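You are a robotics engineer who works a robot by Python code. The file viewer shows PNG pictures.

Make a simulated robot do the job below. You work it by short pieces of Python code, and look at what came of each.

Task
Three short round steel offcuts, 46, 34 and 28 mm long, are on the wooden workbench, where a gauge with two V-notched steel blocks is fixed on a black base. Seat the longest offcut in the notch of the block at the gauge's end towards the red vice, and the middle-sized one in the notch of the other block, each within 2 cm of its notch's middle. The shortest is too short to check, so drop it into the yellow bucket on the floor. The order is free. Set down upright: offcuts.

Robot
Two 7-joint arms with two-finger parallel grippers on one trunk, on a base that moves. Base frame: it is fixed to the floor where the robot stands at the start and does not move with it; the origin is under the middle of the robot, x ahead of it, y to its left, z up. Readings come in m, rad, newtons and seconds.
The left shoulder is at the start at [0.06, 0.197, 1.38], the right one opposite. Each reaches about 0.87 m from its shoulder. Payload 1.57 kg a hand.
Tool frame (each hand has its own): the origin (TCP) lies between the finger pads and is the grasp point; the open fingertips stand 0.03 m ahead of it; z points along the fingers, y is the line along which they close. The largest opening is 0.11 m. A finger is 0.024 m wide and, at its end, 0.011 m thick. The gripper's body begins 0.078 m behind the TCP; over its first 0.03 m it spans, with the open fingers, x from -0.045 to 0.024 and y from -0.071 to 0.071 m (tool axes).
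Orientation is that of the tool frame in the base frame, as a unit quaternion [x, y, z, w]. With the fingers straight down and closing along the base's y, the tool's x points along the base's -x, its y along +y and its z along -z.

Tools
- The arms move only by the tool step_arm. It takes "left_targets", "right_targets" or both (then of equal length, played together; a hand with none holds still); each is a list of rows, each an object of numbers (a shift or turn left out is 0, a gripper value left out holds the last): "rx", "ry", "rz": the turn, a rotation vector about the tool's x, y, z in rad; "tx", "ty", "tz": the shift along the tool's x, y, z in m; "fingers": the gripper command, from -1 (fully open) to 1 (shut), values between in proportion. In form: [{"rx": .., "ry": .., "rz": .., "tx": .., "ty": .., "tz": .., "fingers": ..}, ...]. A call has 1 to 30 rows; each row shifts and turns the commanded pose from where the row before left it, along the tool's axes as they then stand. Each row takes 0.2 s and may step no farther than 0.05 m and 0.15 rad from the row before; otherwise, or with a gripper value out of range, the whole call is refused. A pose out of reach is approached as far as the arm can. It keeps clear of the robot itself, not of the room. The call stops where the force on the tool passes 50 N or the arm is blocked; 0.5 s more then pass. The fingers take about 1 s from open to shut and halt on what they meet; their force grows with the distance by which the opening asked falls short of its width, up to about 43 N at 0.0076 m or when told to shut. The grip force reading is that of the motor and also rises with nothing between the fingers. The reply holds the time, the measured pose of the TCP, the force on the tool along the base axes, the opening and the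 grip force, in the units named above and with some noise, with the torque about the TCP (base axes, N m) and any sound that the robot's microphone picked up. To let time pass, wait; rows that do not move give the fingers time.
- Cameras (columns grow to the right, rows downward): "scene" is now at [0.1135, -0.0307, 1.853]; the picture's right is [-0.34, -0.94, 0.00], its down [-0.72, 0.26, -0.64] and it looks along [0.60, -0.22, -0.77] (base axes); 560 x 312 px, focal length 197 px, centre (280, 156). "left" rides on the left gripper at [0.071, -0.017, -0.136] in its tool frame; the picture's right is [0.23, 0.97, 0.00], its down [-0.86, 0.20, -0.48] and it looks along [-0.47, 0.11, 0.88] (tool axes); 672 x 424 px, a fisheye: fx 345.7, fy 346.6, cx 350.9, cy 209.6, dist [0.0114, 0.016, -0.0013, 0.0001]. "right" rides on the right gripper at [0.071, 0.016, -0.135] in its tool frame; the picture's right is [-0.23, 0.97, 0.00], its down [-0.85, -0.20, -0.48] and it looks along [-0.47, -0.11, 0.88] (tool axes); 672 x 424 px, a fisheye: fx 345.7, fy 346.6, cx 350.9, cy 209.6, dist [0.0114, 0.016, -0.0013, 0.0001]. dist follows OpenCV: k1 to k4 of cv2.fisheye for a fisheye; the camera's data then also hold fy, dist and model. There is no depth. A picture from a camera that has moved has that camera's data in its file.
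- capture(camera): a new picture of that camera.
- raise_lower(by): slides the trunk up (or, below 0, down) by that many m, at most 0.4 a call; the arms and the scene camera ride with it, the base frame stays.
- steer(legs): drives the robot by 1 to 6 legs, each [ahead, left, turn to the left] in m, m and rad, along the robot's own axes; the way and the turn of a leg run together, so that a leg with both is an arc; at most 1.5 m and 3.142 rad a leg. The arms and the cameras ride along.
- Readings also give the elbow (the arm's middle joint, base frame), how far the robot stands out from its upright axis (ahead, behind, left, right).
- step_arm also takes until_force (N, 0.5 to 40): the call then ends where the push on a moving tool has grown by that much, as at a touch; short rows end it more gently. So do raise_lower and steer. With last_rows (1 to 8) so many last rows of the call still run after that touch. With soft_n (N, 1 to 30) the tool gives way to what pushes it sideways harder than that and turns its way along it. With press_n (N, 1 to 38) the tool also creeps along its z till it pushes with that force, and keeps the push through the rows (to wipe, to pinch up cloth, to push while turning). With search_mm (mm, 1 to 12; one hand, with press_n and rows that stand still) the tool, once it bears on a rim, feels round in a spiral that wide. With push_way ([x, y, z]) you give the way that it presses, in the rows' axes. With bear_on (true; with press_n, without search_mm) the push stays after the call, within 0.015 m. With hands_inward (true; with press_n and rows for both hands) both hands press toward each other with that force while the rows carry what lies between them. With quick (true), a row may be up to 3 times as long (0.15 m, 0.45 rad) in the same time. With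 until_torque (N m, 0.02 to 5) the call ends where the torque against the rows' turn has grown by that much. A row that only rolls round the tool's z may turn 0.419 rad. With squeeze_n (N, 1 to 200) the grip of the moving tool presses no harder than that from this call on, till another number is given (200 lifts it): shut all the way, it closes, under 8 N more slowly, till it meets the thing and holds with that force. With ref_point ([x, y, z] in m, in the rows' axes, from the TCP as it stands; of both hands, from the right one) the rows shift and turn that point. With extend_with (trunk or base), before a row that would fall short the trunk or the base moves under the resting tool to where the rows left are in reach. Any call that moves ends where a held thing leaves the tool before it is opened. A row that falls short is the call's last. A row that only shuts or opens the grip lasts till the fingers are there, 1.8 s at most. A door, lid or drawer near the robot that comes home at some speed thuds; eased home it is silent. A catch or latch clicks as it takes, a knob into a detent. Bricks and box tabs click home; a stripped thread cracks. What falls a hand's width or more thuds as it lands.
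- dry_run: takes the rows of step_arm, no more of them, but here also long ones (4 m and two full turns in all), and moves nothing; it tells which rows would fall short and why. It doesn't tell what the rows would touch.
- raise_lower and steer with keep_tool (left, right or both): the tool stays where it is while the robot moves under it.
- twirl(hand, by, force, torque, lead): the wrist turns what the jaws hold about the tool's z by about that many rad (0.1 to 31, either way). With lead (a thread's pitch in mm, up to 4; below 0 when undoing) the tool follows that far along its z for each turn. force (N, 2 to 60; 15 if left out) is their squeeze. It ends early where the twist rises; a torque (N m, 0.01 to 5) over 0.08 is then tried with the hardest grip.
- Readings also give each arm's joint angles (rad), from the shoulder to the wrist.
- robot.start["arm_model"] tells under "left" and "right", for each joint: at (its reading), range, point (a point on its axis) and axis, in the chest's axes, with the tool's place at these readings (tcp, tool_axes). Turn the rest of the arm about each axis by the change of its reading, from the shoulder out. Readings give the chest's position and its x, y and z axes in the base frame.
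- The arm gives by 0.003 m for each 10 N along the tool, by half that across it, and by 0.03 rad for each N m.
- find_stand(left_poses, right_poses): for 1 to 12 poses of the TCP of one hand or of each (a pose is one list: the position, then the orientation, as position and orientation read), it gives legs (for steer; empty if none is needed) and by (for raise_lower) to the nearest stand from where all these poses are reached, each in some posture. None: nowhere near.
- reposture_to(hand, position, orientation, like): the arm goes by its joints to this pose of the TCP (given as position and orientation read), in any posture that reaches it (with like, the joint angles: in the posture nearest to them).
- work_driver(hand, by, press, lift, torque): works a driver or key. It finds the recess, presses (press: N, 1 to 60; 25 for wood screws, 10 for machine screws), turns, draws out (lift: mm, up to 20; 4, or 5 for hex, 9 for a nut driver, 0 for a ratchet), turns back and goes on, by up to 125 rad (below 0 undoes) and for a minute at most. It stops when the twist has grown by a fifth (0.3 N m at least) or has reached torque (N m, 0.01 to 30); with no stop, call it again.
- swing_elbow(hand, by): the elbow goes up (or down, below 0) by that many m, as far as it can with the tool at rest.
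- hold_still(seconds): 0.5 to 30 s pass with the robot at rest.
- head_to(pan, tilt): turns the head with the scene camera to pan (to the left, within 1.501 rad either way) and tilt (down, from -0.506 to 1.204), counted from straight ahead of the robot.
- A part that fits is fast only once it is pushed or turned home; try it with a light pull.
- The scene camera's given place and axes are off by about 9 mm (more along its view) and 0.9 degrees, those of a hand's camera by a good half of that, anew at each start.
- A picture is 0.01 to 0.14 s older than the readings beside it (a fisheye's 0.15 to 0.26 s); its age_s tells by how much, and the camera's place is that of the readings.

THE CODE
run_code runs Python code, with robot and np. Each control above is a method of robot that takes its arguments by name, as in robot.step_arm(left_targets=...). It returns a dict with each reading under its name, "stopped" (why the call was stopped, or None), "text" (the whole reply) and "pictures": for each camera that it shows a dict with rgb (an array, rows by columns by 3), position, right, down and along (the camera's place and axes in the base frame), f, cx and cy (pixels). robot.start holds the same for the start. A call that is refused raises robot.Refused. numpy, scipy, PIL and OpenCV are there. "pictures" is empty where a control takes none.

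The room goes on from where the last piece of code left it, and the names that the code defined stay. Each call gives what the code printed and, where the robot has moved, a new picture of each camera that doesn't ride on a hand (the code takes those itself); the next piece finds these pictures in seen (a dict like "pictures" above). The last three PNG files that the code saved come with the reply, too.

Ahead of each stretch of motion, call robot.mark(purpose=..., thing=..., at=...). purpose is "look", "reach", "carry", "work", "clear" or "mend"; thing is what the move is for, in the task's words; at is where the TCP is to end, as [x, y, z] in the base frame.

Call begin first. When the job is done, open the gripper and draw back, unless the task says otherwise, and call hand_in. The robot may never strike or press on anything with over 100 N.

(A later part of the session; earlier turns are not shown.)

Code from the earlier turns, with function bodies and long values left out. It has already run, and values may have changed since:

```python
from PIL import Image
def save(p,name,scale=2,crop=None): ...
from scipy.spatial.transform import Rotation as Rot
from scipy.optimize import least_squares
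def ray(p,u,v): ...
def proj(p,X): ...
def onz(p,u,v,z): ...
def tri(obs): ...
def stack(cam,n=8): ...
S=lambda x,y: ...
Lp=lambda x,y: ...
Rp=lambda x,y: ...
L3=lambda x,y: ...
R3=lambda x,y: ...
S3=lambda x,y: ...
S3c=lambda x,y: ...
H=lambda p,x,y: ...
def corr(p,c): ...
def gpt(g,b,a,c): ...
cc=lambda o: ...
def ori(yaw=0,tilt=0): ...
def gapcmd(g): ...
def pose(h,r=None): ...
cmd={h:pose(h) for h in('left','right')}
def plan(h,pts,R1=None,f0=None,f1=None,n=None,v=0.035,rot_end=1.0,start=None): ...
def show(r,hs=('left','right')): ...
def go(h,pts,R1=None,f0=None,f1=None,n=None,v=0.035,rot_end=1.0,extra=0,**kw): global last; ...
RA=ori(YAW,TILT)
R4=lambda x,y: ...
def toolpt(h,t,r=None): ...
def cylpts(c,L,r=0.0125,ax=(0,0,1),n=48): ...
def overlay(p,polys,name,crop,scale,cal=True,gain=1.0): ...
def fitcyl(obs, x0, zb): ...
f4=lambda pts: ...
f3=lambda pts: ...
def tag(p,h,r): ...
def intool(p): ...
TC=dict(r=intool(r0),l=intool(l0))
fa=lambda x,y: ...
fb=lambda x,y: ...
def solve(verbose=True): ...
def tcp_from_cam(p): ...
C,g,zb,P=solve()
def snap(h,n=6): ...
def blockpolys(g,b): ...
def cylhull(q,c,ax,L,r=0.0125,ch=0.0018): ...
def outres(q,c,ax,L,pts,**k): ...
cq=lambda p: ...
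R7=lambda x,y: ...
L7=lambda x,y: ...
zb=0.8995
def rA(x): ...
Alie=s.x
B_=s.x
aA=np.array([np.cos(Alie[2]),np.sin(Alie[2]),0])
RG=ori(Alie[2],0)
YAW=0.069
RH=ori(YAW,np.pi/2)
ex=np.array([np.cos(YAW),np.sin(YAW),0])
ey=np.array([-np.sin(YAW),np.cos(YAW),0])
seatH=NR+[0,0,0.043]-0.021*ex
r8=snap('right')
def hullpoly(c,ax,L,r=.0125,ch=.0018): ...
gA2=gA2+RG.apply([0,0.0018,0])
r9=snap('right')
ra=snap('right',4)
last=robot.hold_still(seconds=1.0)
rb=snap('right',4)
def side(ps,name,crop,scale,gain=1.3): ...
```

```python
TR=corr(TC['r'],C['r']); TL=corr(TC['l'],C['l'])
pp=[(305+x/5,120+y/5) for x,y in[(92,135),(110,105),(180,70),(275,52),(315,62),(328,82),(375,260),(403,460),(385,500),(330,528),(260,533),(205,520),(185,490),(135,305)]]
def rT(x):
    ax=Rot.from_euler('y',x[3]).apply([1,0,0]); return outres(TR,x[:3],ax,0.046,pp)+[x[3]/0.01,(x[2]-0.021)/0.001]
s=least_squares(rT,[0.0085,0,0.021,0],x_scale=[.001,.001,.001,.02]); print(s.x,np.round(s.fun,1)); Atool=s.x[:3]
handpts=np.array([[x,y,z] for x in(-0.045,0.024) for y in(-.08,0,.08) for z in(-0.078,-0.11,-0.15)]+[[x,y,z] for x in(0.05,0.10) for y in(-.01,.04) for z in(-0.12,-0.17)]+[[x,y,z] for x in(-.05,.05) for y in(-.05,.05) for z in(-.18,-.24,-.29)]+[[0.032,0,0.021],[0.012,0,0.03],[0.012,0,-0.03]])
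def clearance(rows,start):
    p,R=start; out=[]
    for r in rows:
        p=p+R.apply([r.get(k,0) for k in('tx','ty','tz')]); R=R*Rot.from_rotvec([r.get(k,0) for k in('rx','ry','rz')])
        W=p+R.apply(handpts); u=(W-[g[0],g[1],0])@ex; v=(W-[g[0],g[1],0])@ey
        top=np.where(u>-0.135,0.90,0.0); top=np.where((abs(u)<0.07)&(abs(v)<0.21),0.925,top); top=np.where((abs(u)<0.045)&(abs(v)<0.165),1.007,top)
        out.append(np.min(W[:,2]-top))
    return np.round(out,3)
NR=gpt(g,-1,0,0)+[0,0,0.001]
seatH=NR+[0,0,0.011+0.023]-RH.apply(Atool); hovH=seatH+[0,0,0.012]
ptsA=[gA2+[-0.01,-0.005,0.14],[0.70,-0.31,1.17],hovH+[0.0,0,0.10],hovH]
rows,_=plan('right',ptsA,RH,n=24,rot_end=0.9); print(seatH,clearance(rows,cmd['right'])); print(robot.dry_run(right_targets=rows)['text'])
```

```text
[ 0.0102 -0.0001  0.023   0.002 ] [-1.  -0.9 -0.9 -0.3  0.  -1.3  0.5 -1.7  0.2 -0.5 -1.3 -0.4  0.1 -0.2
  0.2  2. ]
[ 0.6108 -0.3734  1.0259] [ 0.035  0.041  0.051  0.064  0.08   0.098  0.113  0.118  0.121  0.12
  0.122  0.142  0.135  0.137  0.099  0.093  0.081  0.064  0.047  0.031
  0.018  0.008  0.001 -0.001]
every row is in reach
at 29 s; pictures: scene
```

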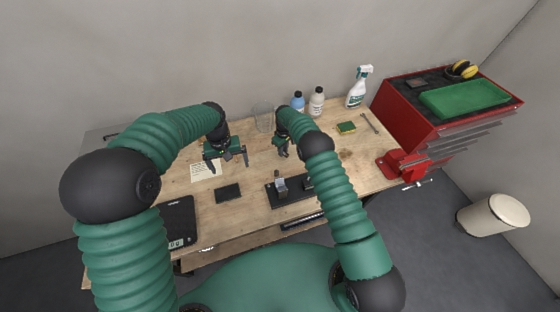

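```python
Atool=np.array([0.0103,0,0.0215]); seatH=NR+[0,0,0.011+0.023]-RH.apply(Atool); hovH=seatH+[0,0,0.016]
ptsA=[gA2+[-0.01,-0.005,0.14],[0.70,-0.31,1.17],hovH+[0.0,0,0.10],hovH]
robot.mark(purpose='carry',thing='longest offcut',at=list(map(float,seatH)))
go('right',ptsA,RH,n=26,rot_end=0.88,extra=2)
r10=snap('right',2); r10=snap('right'); print(tcp_from_cam(r10)[0],hovH,(tcp_from_cam(r10)[1]*RH.inv()).as_rotvec())
print(last['right_joint angles'],last['right_elbow'],last['chest position'])
overlay(r10,blockpolys(g,-1),'a.png',(240,20,480,260),4,gain=1.2); save(r10,'b.png',2)
```

```text
t 34.8 stopped None
right [ 0.6131 -0.3741  1.0401] err [ 0.7461 -0.6569 -1.9047] rot err [-0.0013 -0.0043 -0.0025] F [-0.7, 0.2, -1.6] T [0.02, 0.04, 0.0] gap 0.0237 grip 42.7
["right joints allow a turn about the tool's z of: [3.491, -2.443]"]
[ 0.6142 -0.3735  1.0416] [ 0.6124 -0.3734  1.042 ] [-0.0016  0.0005 -0.0043]
[1.974, 1.747, 0.757, 2.194, -1.525, -0.639, -0.634] [0.1246, -0.4829, 1.2112] [0.163, -0.0019, 1.2893]
at 35 s; pictures: scene, a.png, b.png
```

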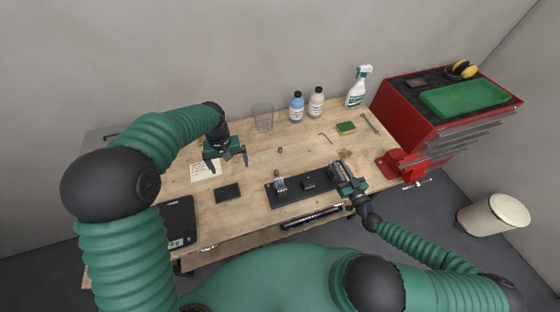

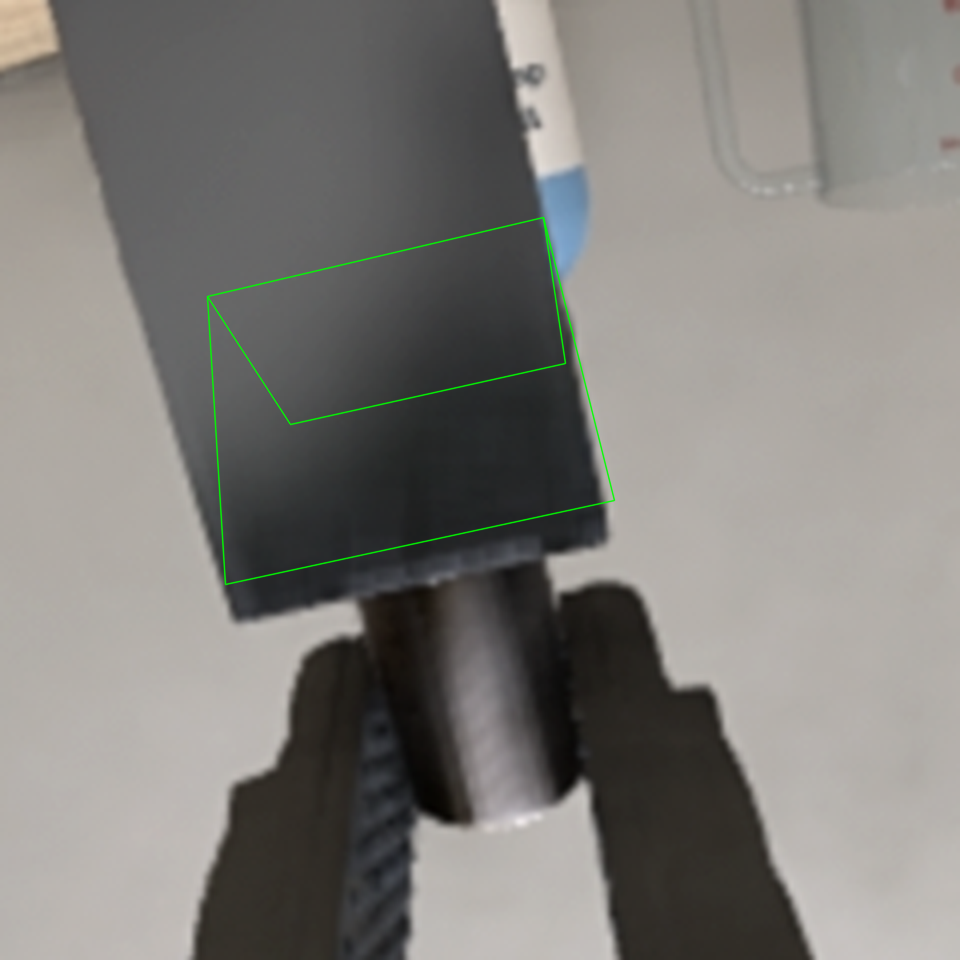

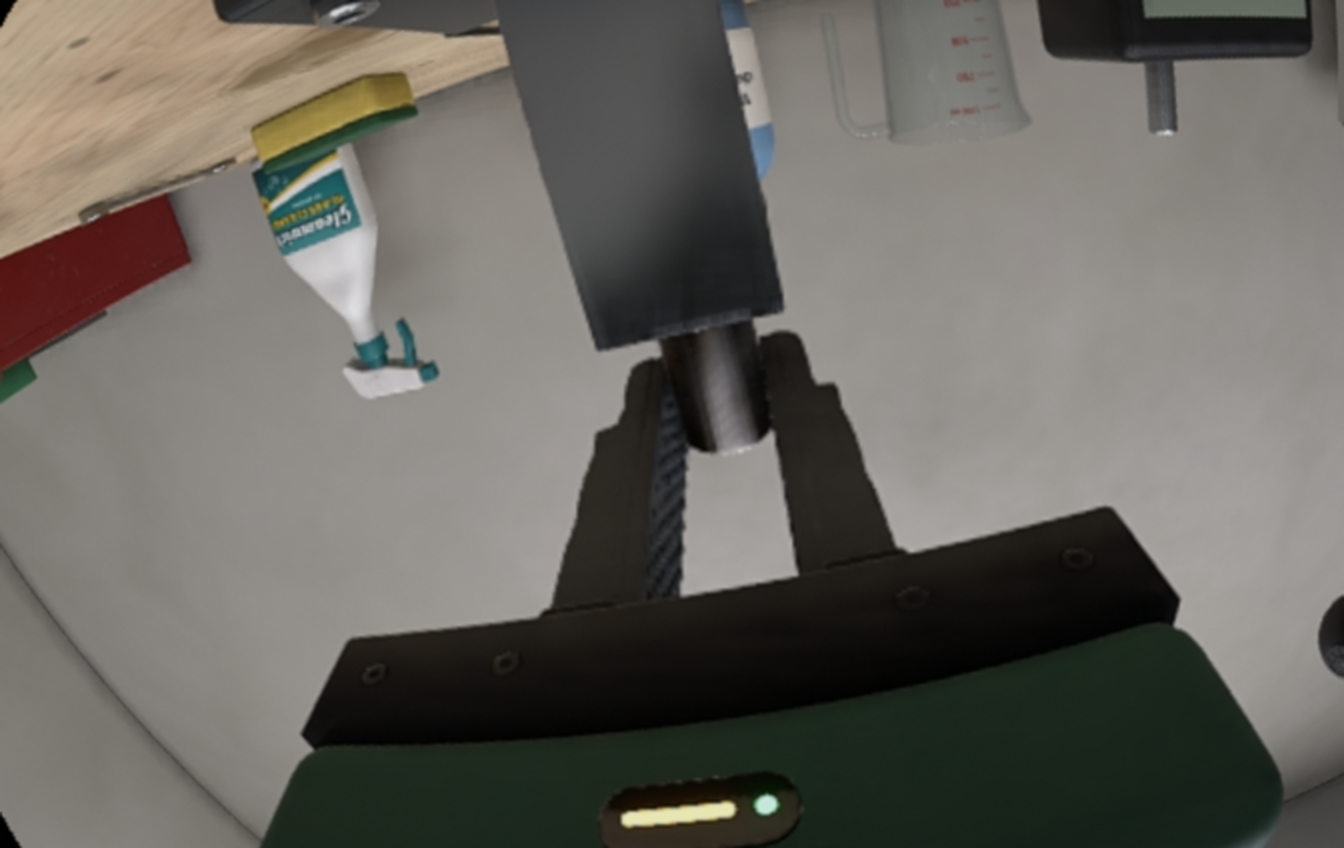

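```python
def subedge(p,a,b,n=14,w=5,lo=0.1,hi=0.9):
    from scipy.ndimage import map_coordinates,gaussian_filter1d
    G=p['rgb'].astype(float); a=np.array(a,float); b=np.array(b,float); d=(b-a)/np.linalg.norm(b-a); nn=np.array([-d[1],d[0]]); out=[]
    ts=np.arange(-w,w+.01,0.1)
    for f in np.linspace(lo,hi,n):
        c=a+(b-a)*f; pr=0
        gr=0
        for ch in range(3):
            pr=np.mean([map_coordinates(G[...,ch],[(c[1]+k*d[1]+ts*nn[1])-.5,(c[0]+k*d[0]+ts*nn[0])-.5],order=3) for k in(-1,0,1)],0)
            gr=gr+gaussian_filter1d(pr,6,order=1)**2
        out.append(c+nn*ts[np.argmax(gr)])
    return np.array(out)
eL=subedge(r10,(256,38),(298.5,175)); eR=subedge(r10,(381,95),(391.7,155),n=8); eT=np.concatenate([subedge(r10,(298.5,175),(329,169.3),n=5),subedge(r10,(378,158.6),(391.7,155.7),n=3,lo=.25,hi=.75)])
def segdist(q,A,B,pts):
    uv=proj(q,np.linspace(A,B,400)); o=[]
    for pt in pts:
        i=np.clip(np.argmin(np.linalg.norm(uv-pt,axis=1)),1,398); t=uv[i+1]-uv[i-1]; t/=np.linalg.norm(t); e=pt-uv[i]; o.append(t[0]*e[1]-t[1]*e[0])
    return o
q=cq(r10)
def rB(x,th=0.040):
    c=np.array(x[:3]); a=c-ey*th/2; b=c+ey*th/2; dn=np.array([0,0,-.09]); up=np.array([0,0,.01])
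    return segdist(q,a+dn,a+up,eL)+segdist(q,b+dn,b+up,eR)+segdist(q,a-ey*.005,b+ey*.005,eT)
c0=(gpt(g,-1,-1,-1)+gpt(g,-1,1,-1))/2
s=least_squares(rB,c0,x_scale=.001); print(c0,s.x,np.round(s.fun,1)); cf=s.x
tp=tcp_from_cam(r10)[0]; print('offcut axis minus apex (along ex, ey), base above apex',((tp+RH.apply(Atool))-(cf+ex*0.031))@ex,((tp+RH.apply(Atool))-cf)@ey,(tp+RH.apply(Atool))[2]-0.023-(cf[2]-0.0247))
s10=snap('scene',12); s10['cam']='s'; save(s10,'a.png',16,(315,150,375,210))
```

```text
[ 0.6029 -0.3741  1.0054] [ 0.6055 -0.3749  1.0108] [ 0.1  0.3  0.3  0.2  0.6  0.2 -0.1 -0.1 -0.2 -0.1 -0.2 -0.3 -0.3 -0.4
 -0.8 -0.1 -0.1  0.3  0.3  0.3  0.2 -0.  -0.  -0.  -0.  -0.2  0.3  0.
 -0.2  0.2]
offcut axis minus apex (along ex, ey), base above apex -0.0007236785049798998 0.0007533536941093694 0.022203227037190798
at 35 s; pictures: a.png
```

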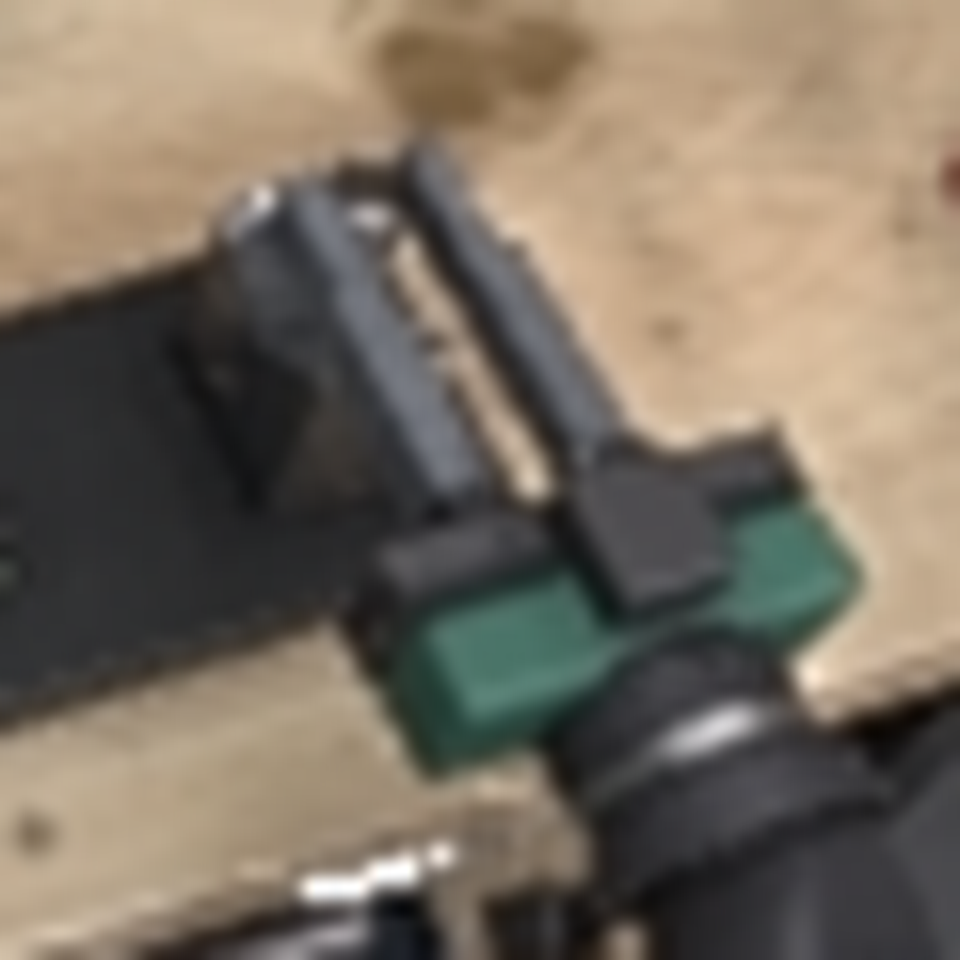

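```python
p=cmd['right'][0]
rows=[]
d=RH.inv().apply(np.array([0,0,-0.007])+0.0007*ex-0.0007*ey); rows.append(dict(tx=d[0],ty=d[1],tz=d[2]))
rows+=[dict(tx=0.0015)]*7
last=robot.step_arm(right_targets=rows,until_force=3); cmd['right']=(pose('right')[0],RH); show(last,('right',))
last=robot.hold_still(seconds=1.0); show(last,('right',))
r11=snap('right'); print(tcp_from_cam(r11)[0],(tcp_from_cam(r11)[1]*RH.inv()).as_rotvec())
side([r10,r11],'a.png',(285,135,425,265),6)
```

```text
t 36.3 stopped stopped in row 4 (right hand): the force on the tool changed by as much as was asked; the commanded pose now lies on the row's line, as far along as the tool got
right [ 0.6131 -0.3745  1.0316] err [0. 0. 0.] rot err [-0.0014 -0.0015 -0.0025] F [-1.2, 0.4, -1.2] T [0.0, 0.05, 0.01] gap 0.0237 grip 43.1
["right joints allow a turn about the tool's z of: [3.491, -2.443]", "stopped in row 4 (right hand): the force on the tool changed by as much as was asked; the commanded pose now lies on the row's line, as far along as the tool got"]
t 37.3 stopped None
right [ 0.6132 -0.3746  1.0316] err [ 0.1 -0.1  0. ] rot err [-0.0013 -0.0029 -0.0025] F [-1.2, 0.3, -1.4] T [-0.04, 0.04, -0.04] gap 0.0237 grip 42.9
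[ 0.6126 -0.3721  1.033 ] [-0.0007 -0.0004 -0.0055]
at 37 s; pictures: scene, a.png
```

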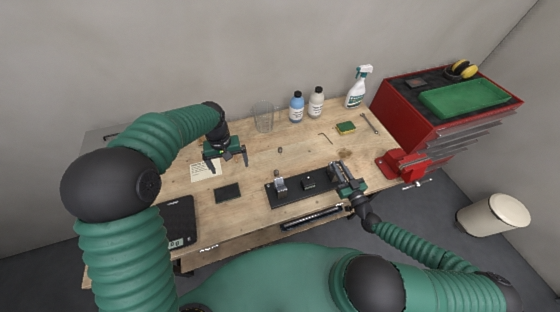

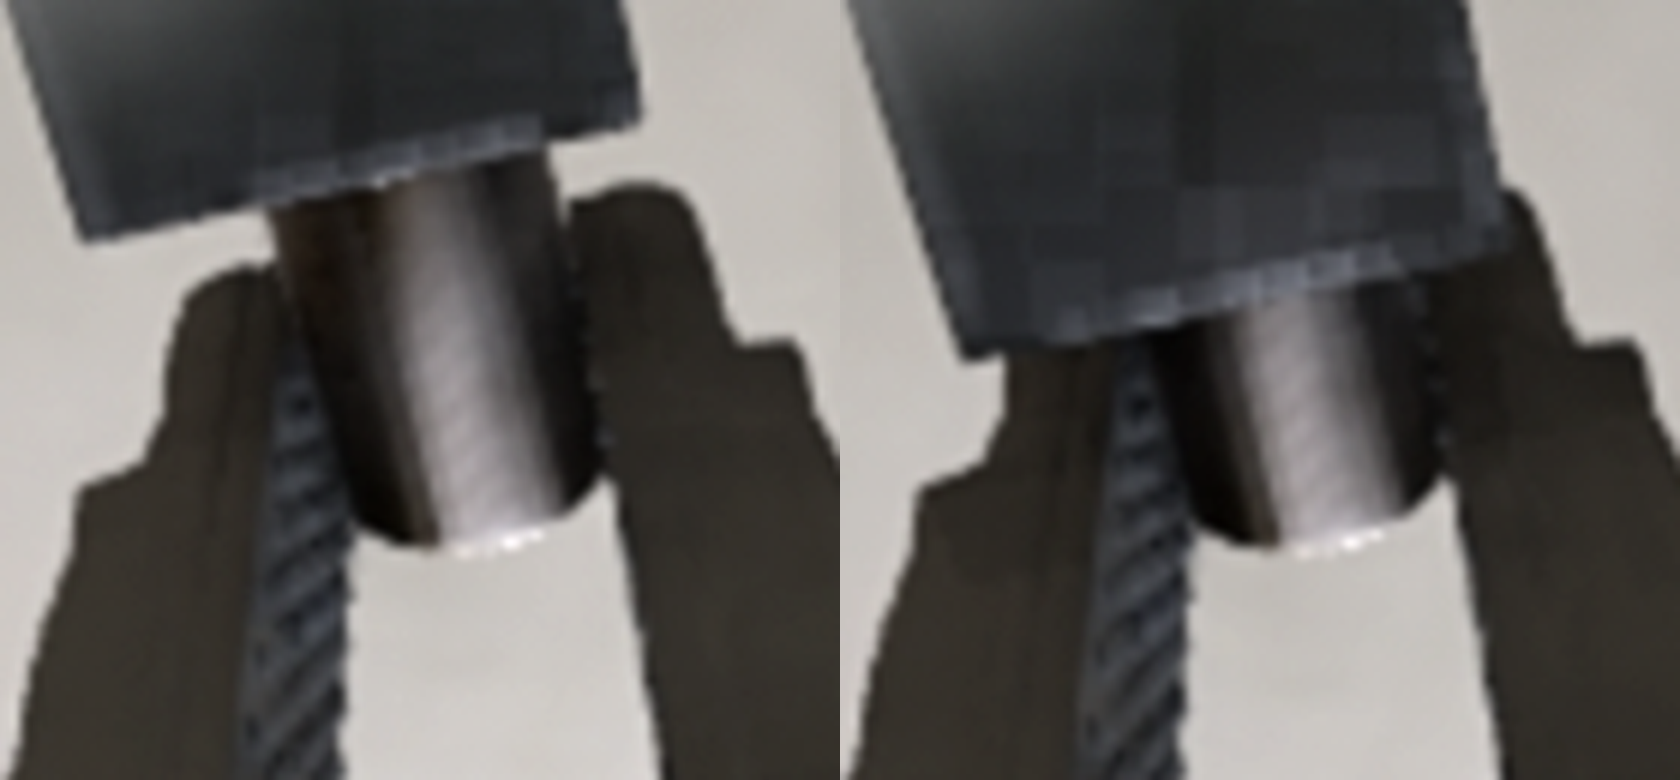

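```python
def nudge(h,dw,n=1,still=4,**kw):
    global last
    d=cmd[h][1].inv().apply(np.array(dw)/n); rows=[dict(tx=d[0],ty=d[1],tz=d[2])]*n+[{}]*still
    last=robot.step_arm(**{h+'_targets':rows},**kw); cmd[h]=(cmd[h][0]+dw,cmd[h][1]); show(last,(h,)); return last
nudge('right',-0.0012*ex+[0,0,-0.0017],n=2)
r12=snap('right')
def blockfit(p,c_guess):
    q=cq(p); a=c_guess-ey*.02; b=c_guess+ey*.02; dn=np.array([0,0,-.045])
    E1=subedge(p,proj(q,a+dn),proj(q,a+[0,0,-.002]),w=6); E2=subedge(p,proj(q,b+[0,0,-0.028]),proj(q,b+[0,0,-.009]),n=8,w=6); E3=subedge(p,proj(q,a),proj(q,b),w=6)
    def r(x):
        a=x-ey*.02; b=x+ey*.02; dn=np.array([0,0,-.09]); up=np.array([0,0,.01])
        return segdist(q,a+dn,a+up,E1)+segdist(q,b+dn,b+up,E2)+segdist(q,a-ey*.005,b+ey*.005,E3)
    s=least_squares(r,c_guess,x_scale=.001,loss='soft_l1',f_scale=.3); return s.x-tcp_from_cam(p)[0],np.median(np.abs(s.fun))
for p in (r10,r11,r12): print(blockfit(p,cf))
side([r11,r12],'a.png',(285,135,425,265),6)
```

```text
t 38.5 stopped None
right [ 0.6119 -0.373   1.0302] err [-0.0029  1.5827  0.3   ] rot err [-0.0013 -0.0029 -0.0025] F [-1.7, 0.1, 0.2] T [0.02, 0.02, 0.0] gap 0.0237 grip 43.4
["right joints allow a turn about the tool's z of: [3.491, -2.269]"]
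(array([-0.0086, -0.0013, -0.0306]), np.float64(0.18755808263327983))
(array([-0.0085, -0.0012, -0.0212]), np.float64(0.11798983860990242))
(array([-0.0074, -0.0016, -0.0203]), np.float64(0.12535668118821205))
at 39 s; pictures: scene, a.png
```

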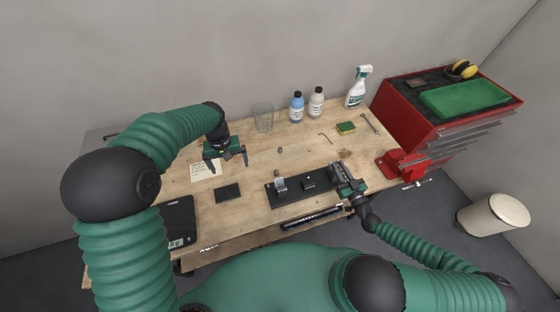

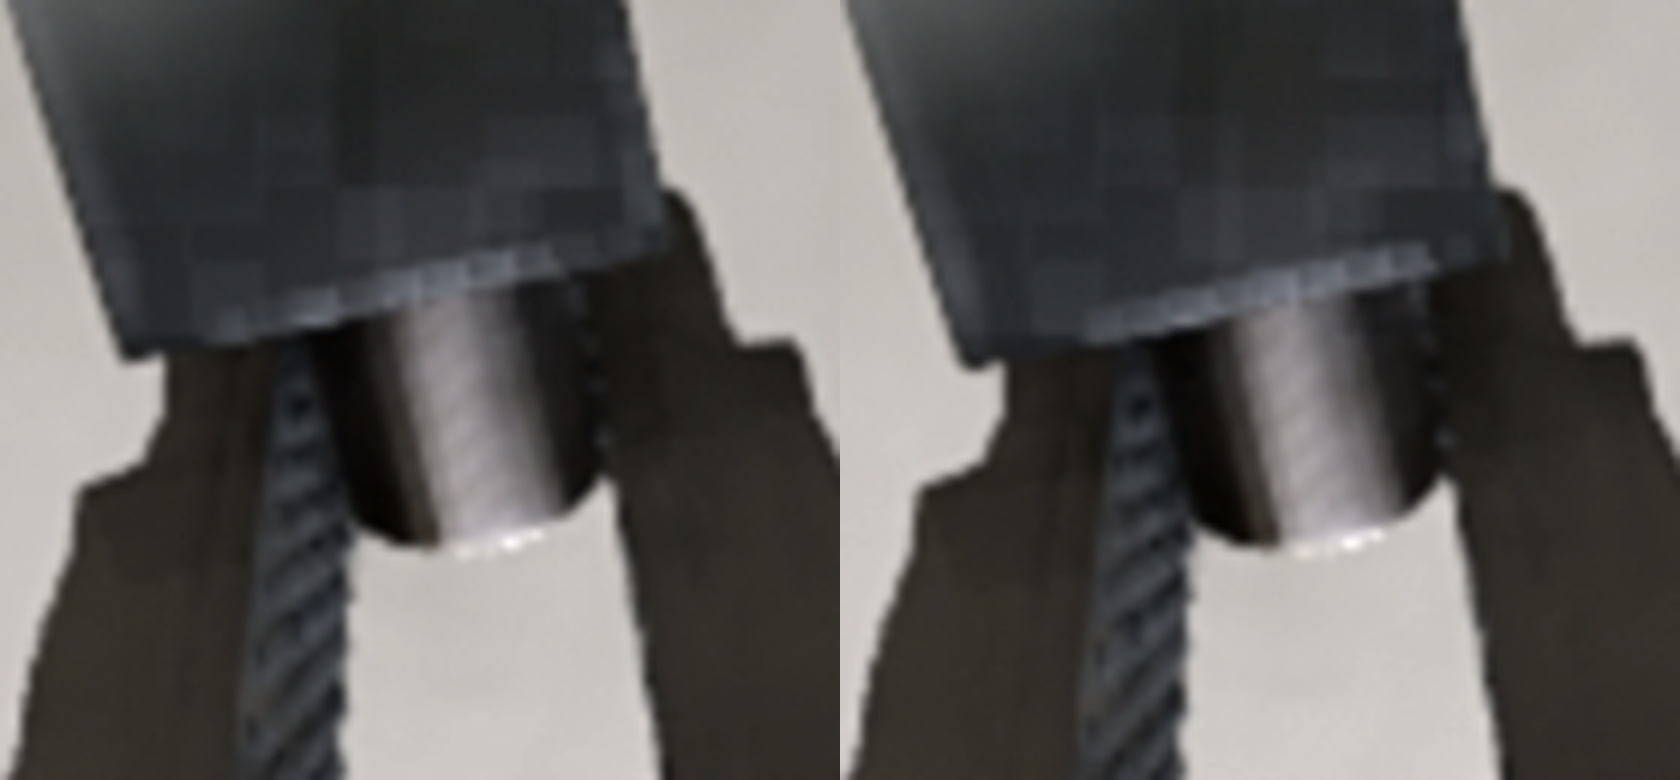

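```python
nudge('right',-0.0013*ex+[0,0,-0.0015],n=2,still=5)
r13=snap('right'); print(blockfit(r13,cf))
```

```text
t 40.0 stopped None
right [ 0.6116 -0.3733  1.0295] err [0.9941 1.3724 1.1   ] rot err [-0.0012 -0.0071 -0.0053] F [2.3, 1.0, 2.8] T [0.02, -0.08, 0.0] gap 0.0237 grip 42.9
["right joints allow a turn about the tool's z of: [3.491, -2.618]"]
(array([-0.0066, -0.0017, -0.0193]), np.float64(0.1084772337915707))
at 40 s; pictures: scene
```

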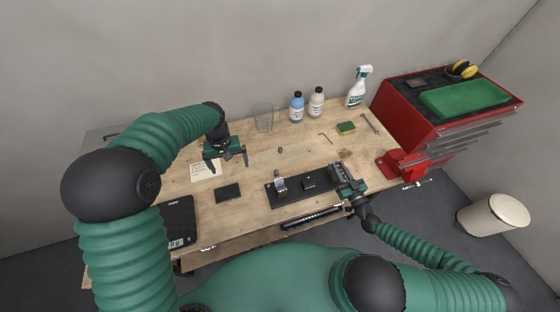

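```python
nudge('right',0.0007*ex+[0,0,0.0001],n=1,still=4)
r14=snap('right'); print(blockfit(r14,cf))
```

```text
t 41.1 stopped None
right [ 0.6116 -0.3734  1.0295] err [0.2957 1.2241 1.    ] rot err [ 0.0016 -0.0056 -0.0025] F [0.5, 1.0, 2.3] T [0.05, -0.06, 0.01] gap 0.0237 grip 42.4
["right joints allow a turn about the tool's z of: [3.491, -2.618]"]
(array([-0.0066, -0.0015, -0.0194]), np.float64(0.1261756971582205))
at 41 s; pictures: scene
```

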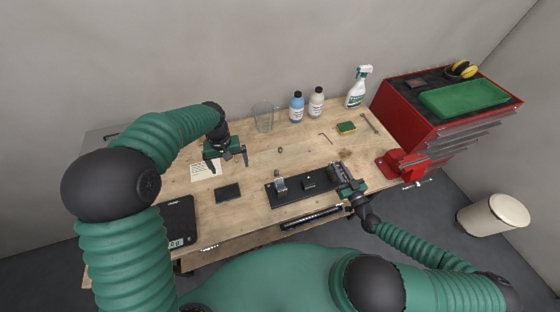

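```python
robot.mark(purpose='clear',thing='longest offcut',at=list(map(float,cmd['right'][0]-0.06*ex)))
last=robot.step_arm(right_targets=[{'fingers':gapcmd(0.031)}]); show(last,('right',))
ra=snap('right',2); ra=snap('right',4)
last=robot.hold_still(seconds=2.0); show(last,('right',))
rb=snap('right',4)
side([r14,ra,rb],'a.png',(300,150,410,250),5,gain=1.6)
```

```text
t 42.5 stopped None
right [ 0.6121 -0.3732  1.0298] err [0.7957 1.4241 1.3   ] rot err [ 0.0015 -0.0014 -0.0025] F [1.0, 0.1, 0.3] T [-0.02, 0.02, 0.01] gap 0.0308 grip 0.0
["right joints allow a turn about the tool's z of: [3.491, -2.269]"]
t 44.5 stopped None
right [ 0.6121 -0.3732  1.0298] err [0.7957 1.4241 1.3   ] rot err [ 0.     -0.0014 -0.0039] F [-0.3, 0.1, 1.2] T [0.02, 0.01, -0.01] gap 0.0308 grip 0.0
at 45 s; pictures: scene, a.png
```

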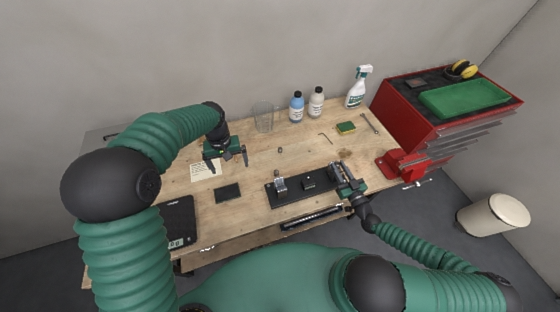

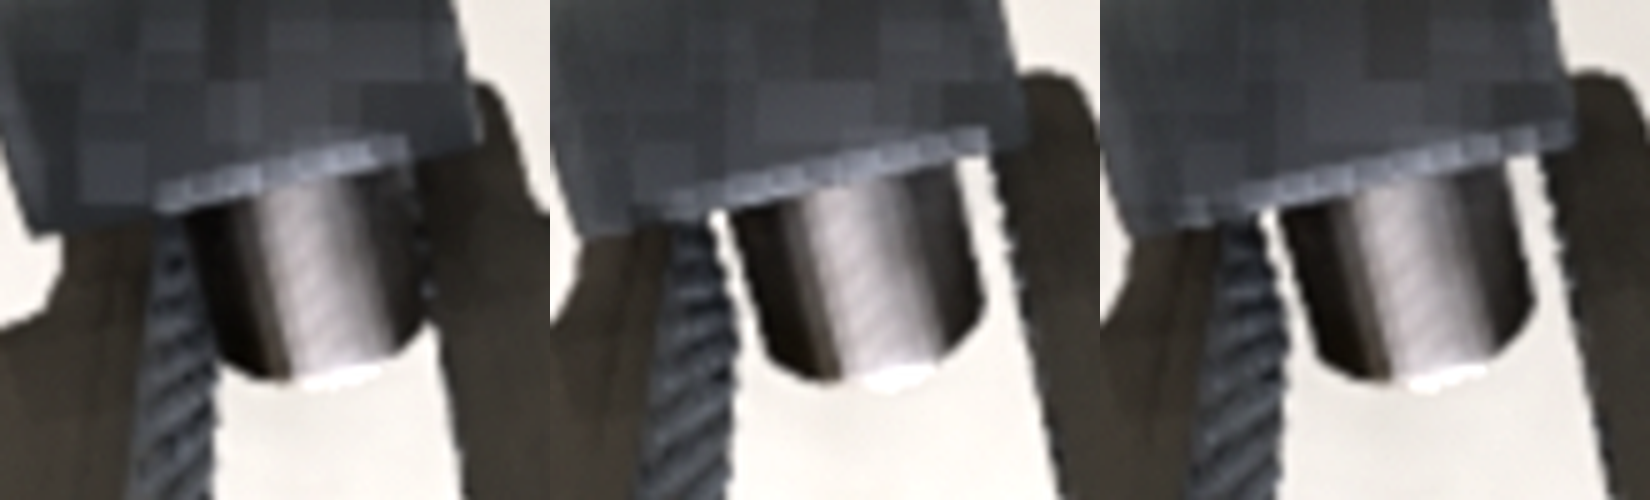

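```python
def edges(p):
    a=subedge(p,(336.5,193),(343,220),n=6,w=2.2); b=subedge(p,(382,182),(387.2,209),n=6,w=2.2); t=subedge(p,(347,225),(358,226.5),n=3,w=3)
    return np.round([a[:,0].mean(),b[:,0].mean(),t[:,1].mean()],2)
last=robot.hold_still(seconds=8.0)
rc=snap('right',6)
for p in(ra,rb,rc): print(edges(p))
side([rb,rc],'a.png',(315,165,405,240),9,gain=1.2)
```

```text
[339.28 383.99 225.75]
[339.36 383.98 225.82]
[339.28 383.99 225.78]
at 53 s; pictures: scene, a.png
```

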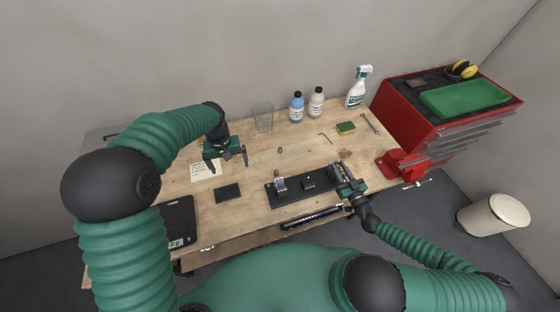

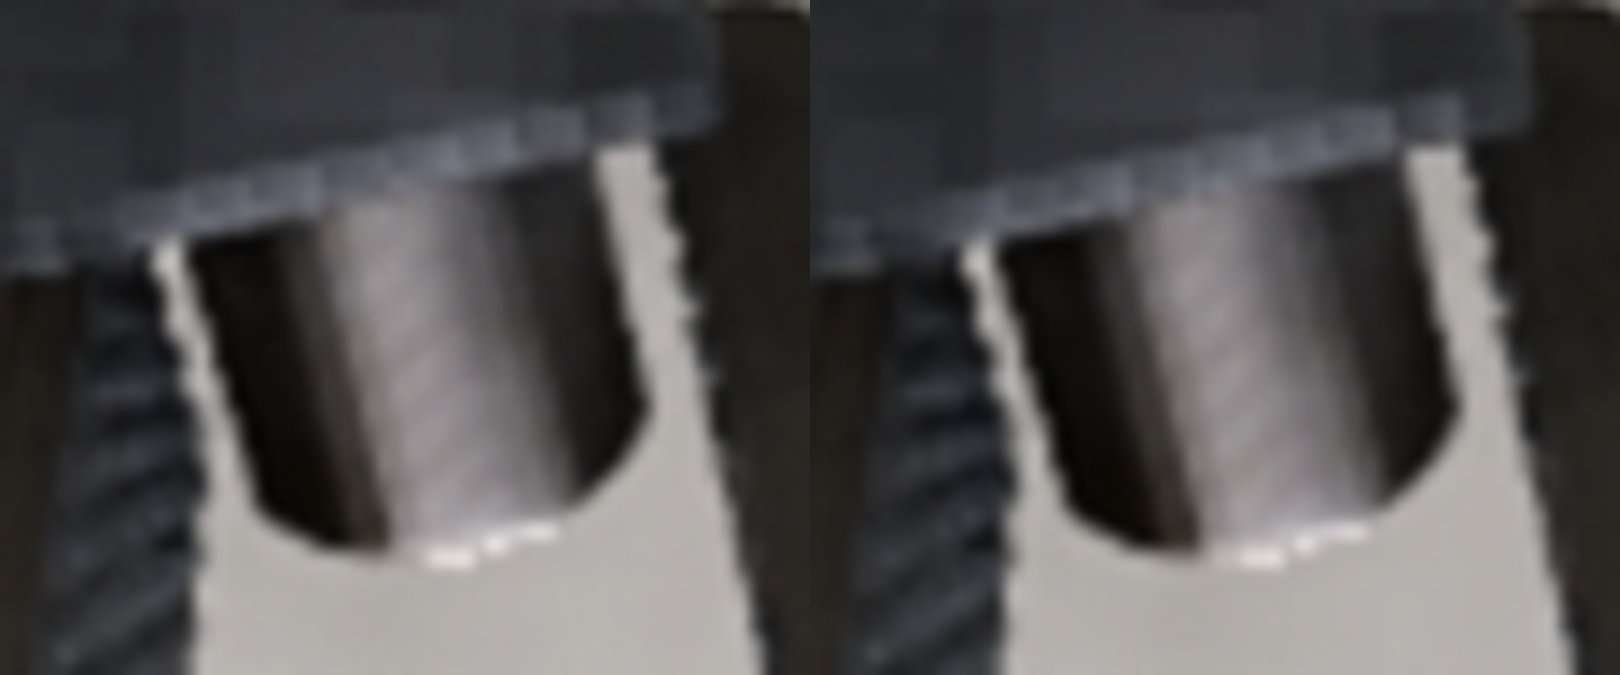

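```python
def go2(L,R,**kw):
    global last
    (rl,el),(rr,er)=L,R; n=max(len(rl),len(rr)); rl=rl+[{}]*(n-len(rl)); rr=rr+[{}]*(n-len(rr))
    last=robot.step_arm(left_targets=rl,right_targets=rr,**kw)
    cmd['left']=el; cmd['right']=er
    if last['stopped']:
        for h in cmd: cmd[h]=pose(h)
    show(last)
cmd['right']=(np.array([0.6119,-0.3733,1.0298]),RH)
l7=snap('left',2); cmd['left']=((tcp_from_cam(l7)[0]+pose('left')[0]+cmd['left'][0])/3,cmd['left'][1])
RC=ori(YAW,0); gC=np.array([0.7186,-0.1205,0.8995+0.037])
p=cmd['right'][0]
ra_,e1=plan('right',[p-0.012*ex+[0,0,0.006]],None,gapcmd(0.031),gapcmd(0.062),n=3)
parkR=np.array([0.62,-0.37,1.17])
rb_,e2=plan('right',[p-0.045*ex+[0,0,0.05],[0.575,-0.375,1.15],parkR],RA,None,gapcmd(0.062),n=17,start=e1)
# keep the turn for later in the path
rb1,e15=plan('right',[p-0.035*ex+[0,0,0.03],p-0.035*ex+[0,0,0.075]],ori(YAW,1.45),None,gapcmd(0.062),n=5,start=e1)
rb2,e2=plan('right',[[0.58,-0.375,1.16],parkR],RA,None,gapcmd(0.062),n=15,start=e15)
def mindist_to_A(rows,start):
    p,R=start; out=[]; pts=np.array([[x,y,z] for x in(-.012,.012) for y in(-.031,.031,-.042,.042) for z in(.03,.0,-.03,-.06)]+[[x,0,-.078] for x in(-.045,.024)])
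    for r in rows:
        p=p+R.apply([r.get(k,0) for k in('tx','ty','tz')]); R=R*Rot.from_rotvec([r.get(k,0) for k in('rx','ry','rz')])
        W=p+R.apply(pts); out.append(np.min(np.hypot(np.maximum(np.linalg.norm(W[:,:2]-[0.6335,-0.372],axis=1)-.0125,0),np.maximum(W[:,2]-1.045,0))))
    return np.round(out,3)
print(mindist_to_A(ra_+rb_,cmd['right'])); print(clearance(ra_+rb_,cmd['right']))
Lp_=plan('left',[[0.71,-0.08,1.14],gC+[0,0,0.12],gC+[0,0,0.05]],RC,-1,gapcmd(0.044),n=16,rot_end=0.8)
print(robot.dry_run(left_targets=[{}]*4+Lp_[0],right_targets=ra_+rb_)['text'])
```

```text
[0.019 0.018 0.019 0.019 0.019 0.021 0.023 0.026 0.03  0.037 0.045 0.055
 0.064 0.072 0.08  0.085 0.09  0.093 0.094 0.095]
[-0.008 -0.005 -0.003 -0.002  0.001  0.005  0.012  0.021  0.031  0.057
  0.068  0.08   0.091  0.102  0.111  0.119  0.124  0.128  0.13   0.131]
every row is in reach
at 53 s; pictures: scene
```

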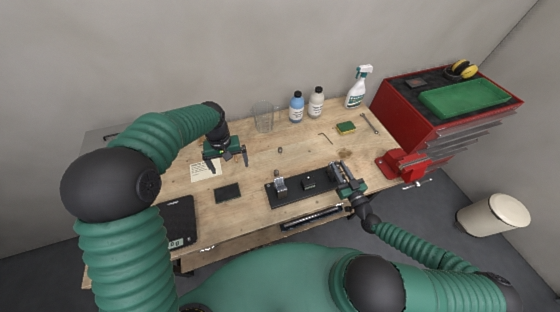

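```python
robot.mark(purpose='clear',thing='longest offcut',at=list(map(float,parkR)))
ra_,e1=plan('right',[p-0.012*ex+[0,0,0.006]],None,None,gapcmd(0.062),n=2)
last=robot.step_arm(right_targets=[{'fingers':gapcmd(0.062)}]+ra_)
robot.mark(purpose='reach',thing='middle-sized offcut',at=list(map(float,gC)))
go2(Lp_,(rb_,e2))
l15=snap('left',2); l15=snap('left'); r15=snap('right')
print(tcp_from_cam(l15)[0],cmd['left'][0],(tcp_from_cam(l15)[1]*RC.inv()).as_rotvec(),last['right_joint angles'])
overlay(l15,hullpoly([0.7186,-0.1205,zb+.017],[0,0,1],.034),'a.png',(250,80,470,280),5,gain=1.0); save(r15,'b.png',2); save(l15,'c.png',2)
```

```text
t 57.7 stopped None
left [ 0.7198 -0.1201  0.9871] err [1.2 0.4 0.6] rot err [ 0.0001 -0.004  -0.001 ] F [-0.9, -0.1, 0.3] T [0.0, 0.04, -0.03] gap 0.044 grip 0.1
right [ 0.6216 -0.3717  1.1711] err [ 1.6 -1.7  1.1] rot err [ 0.0043 -0.0058 -0.0007] F [0.0, 0.4, -0.7] T [0.02, 0.02, 0.02] gap 0.0616 grip 0.1
["left joints allow a turn about the tool's z of: [4.014, 0.0]", "right joints allow a turn about the tool's z of: [3.84, -3.316]"]
[ 0.7194 -0.1198  0.9866] [ 0.7186 -0.1205  0.9865] [-0.0002 -0.0048 -0.0028] [1.323, 0.412, 0.984, 2.016, -0.34, 0.654, -0.246]
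at 58 s; pictures: scene, a.png, b.png, c.png
```

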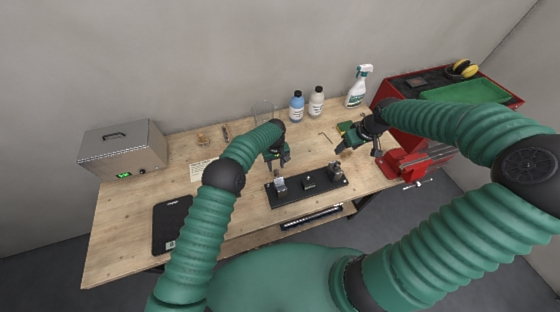

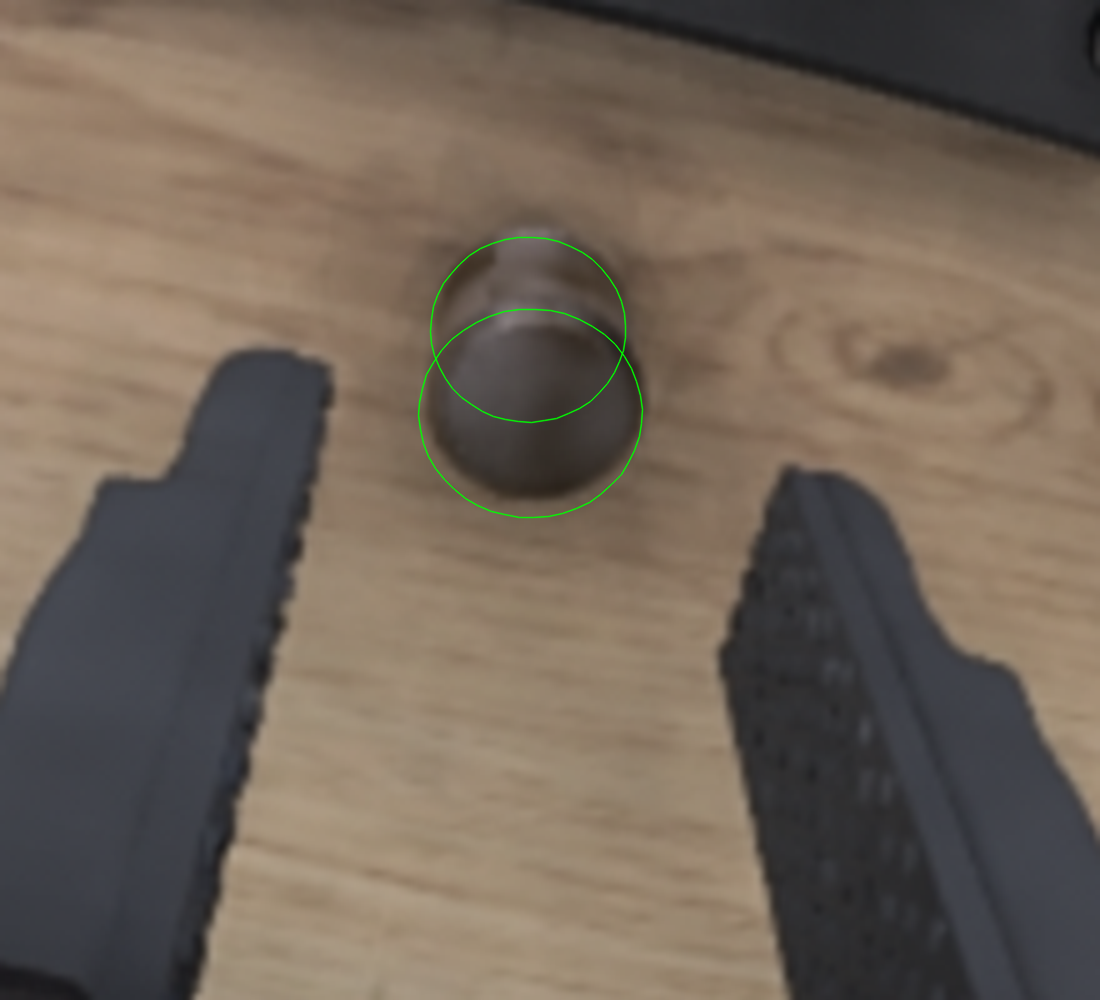

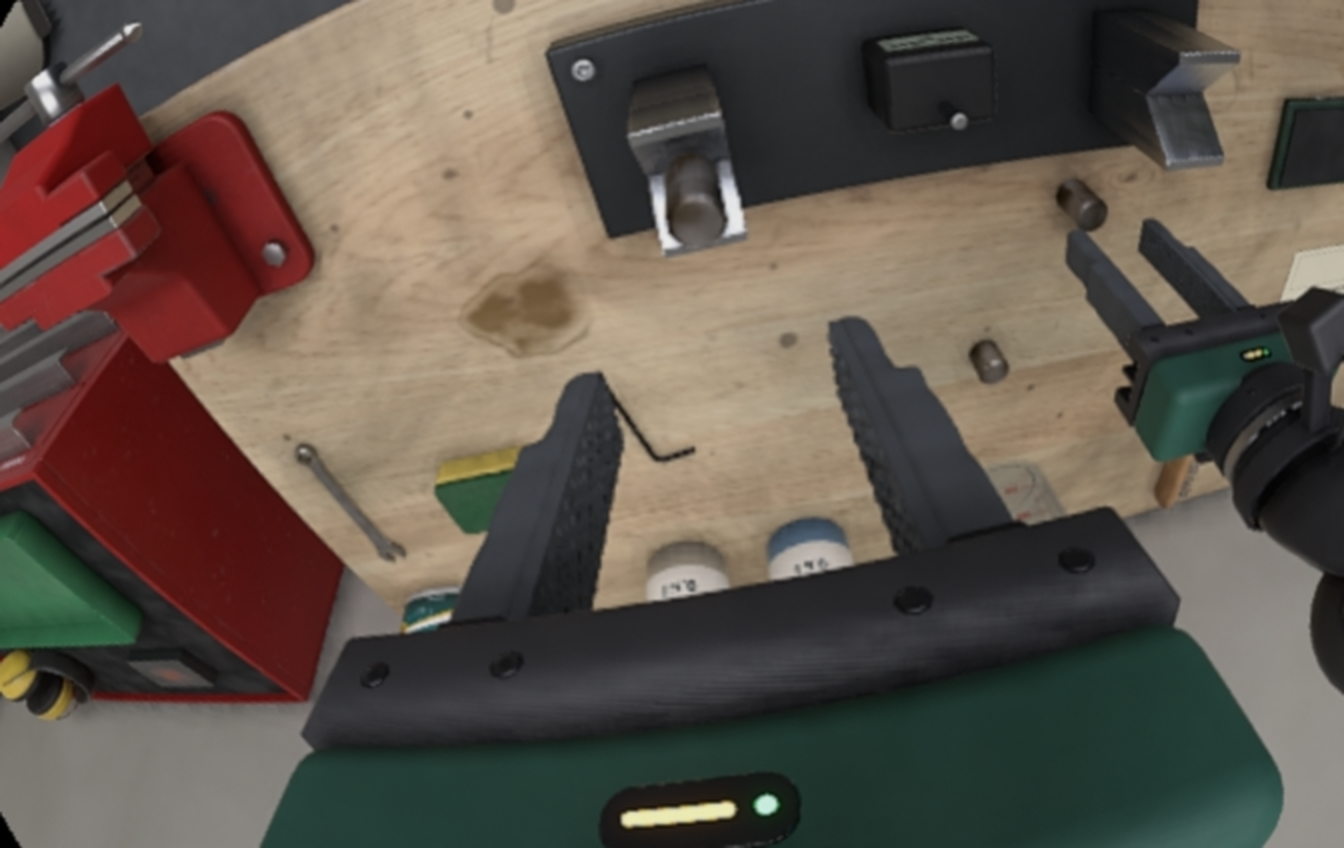

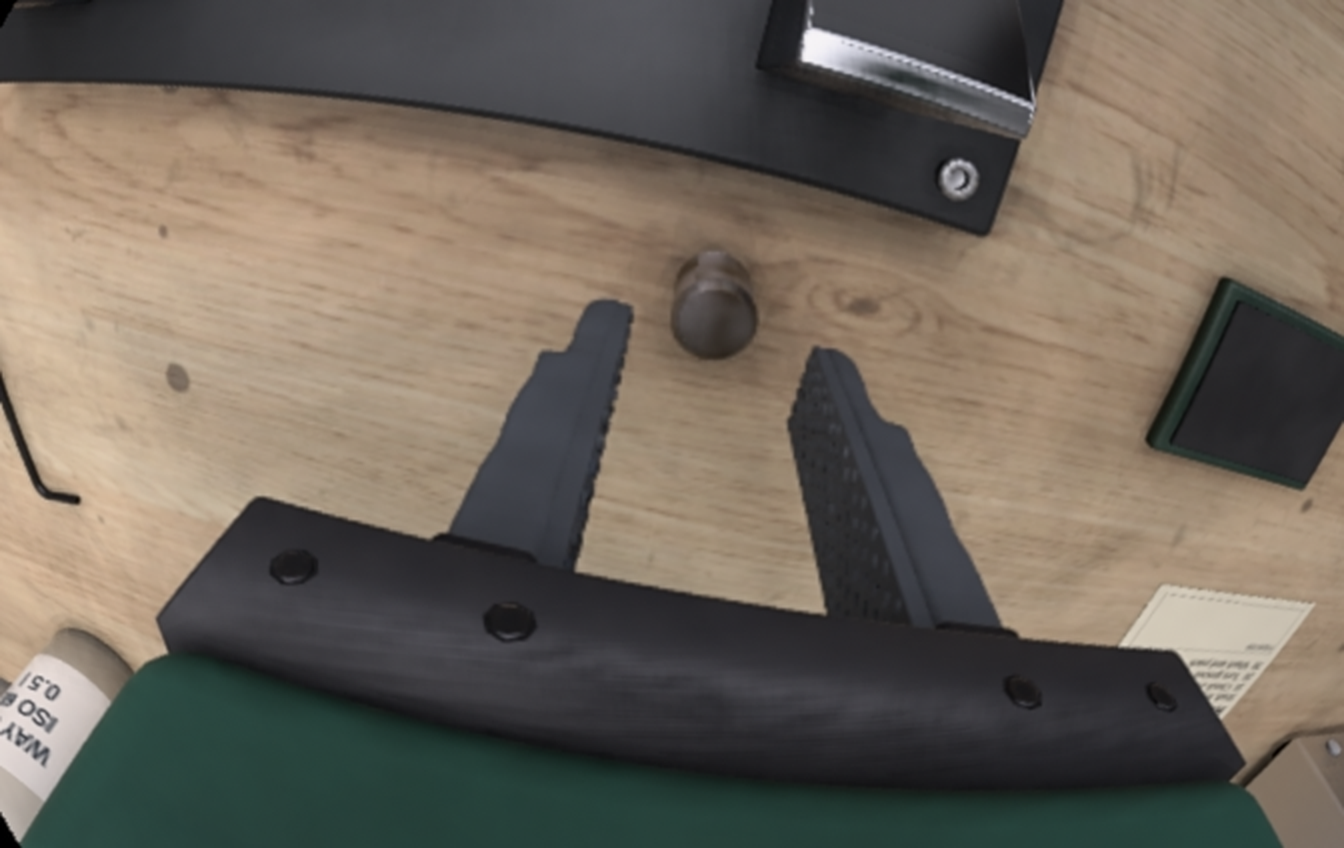

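```python
save(r15,'a.png',9,(475,0,635,200)); save(l15,'b.png',6,(370,0,540,125))
```

```text
at 58 s; pictures: a.png, b.png
```

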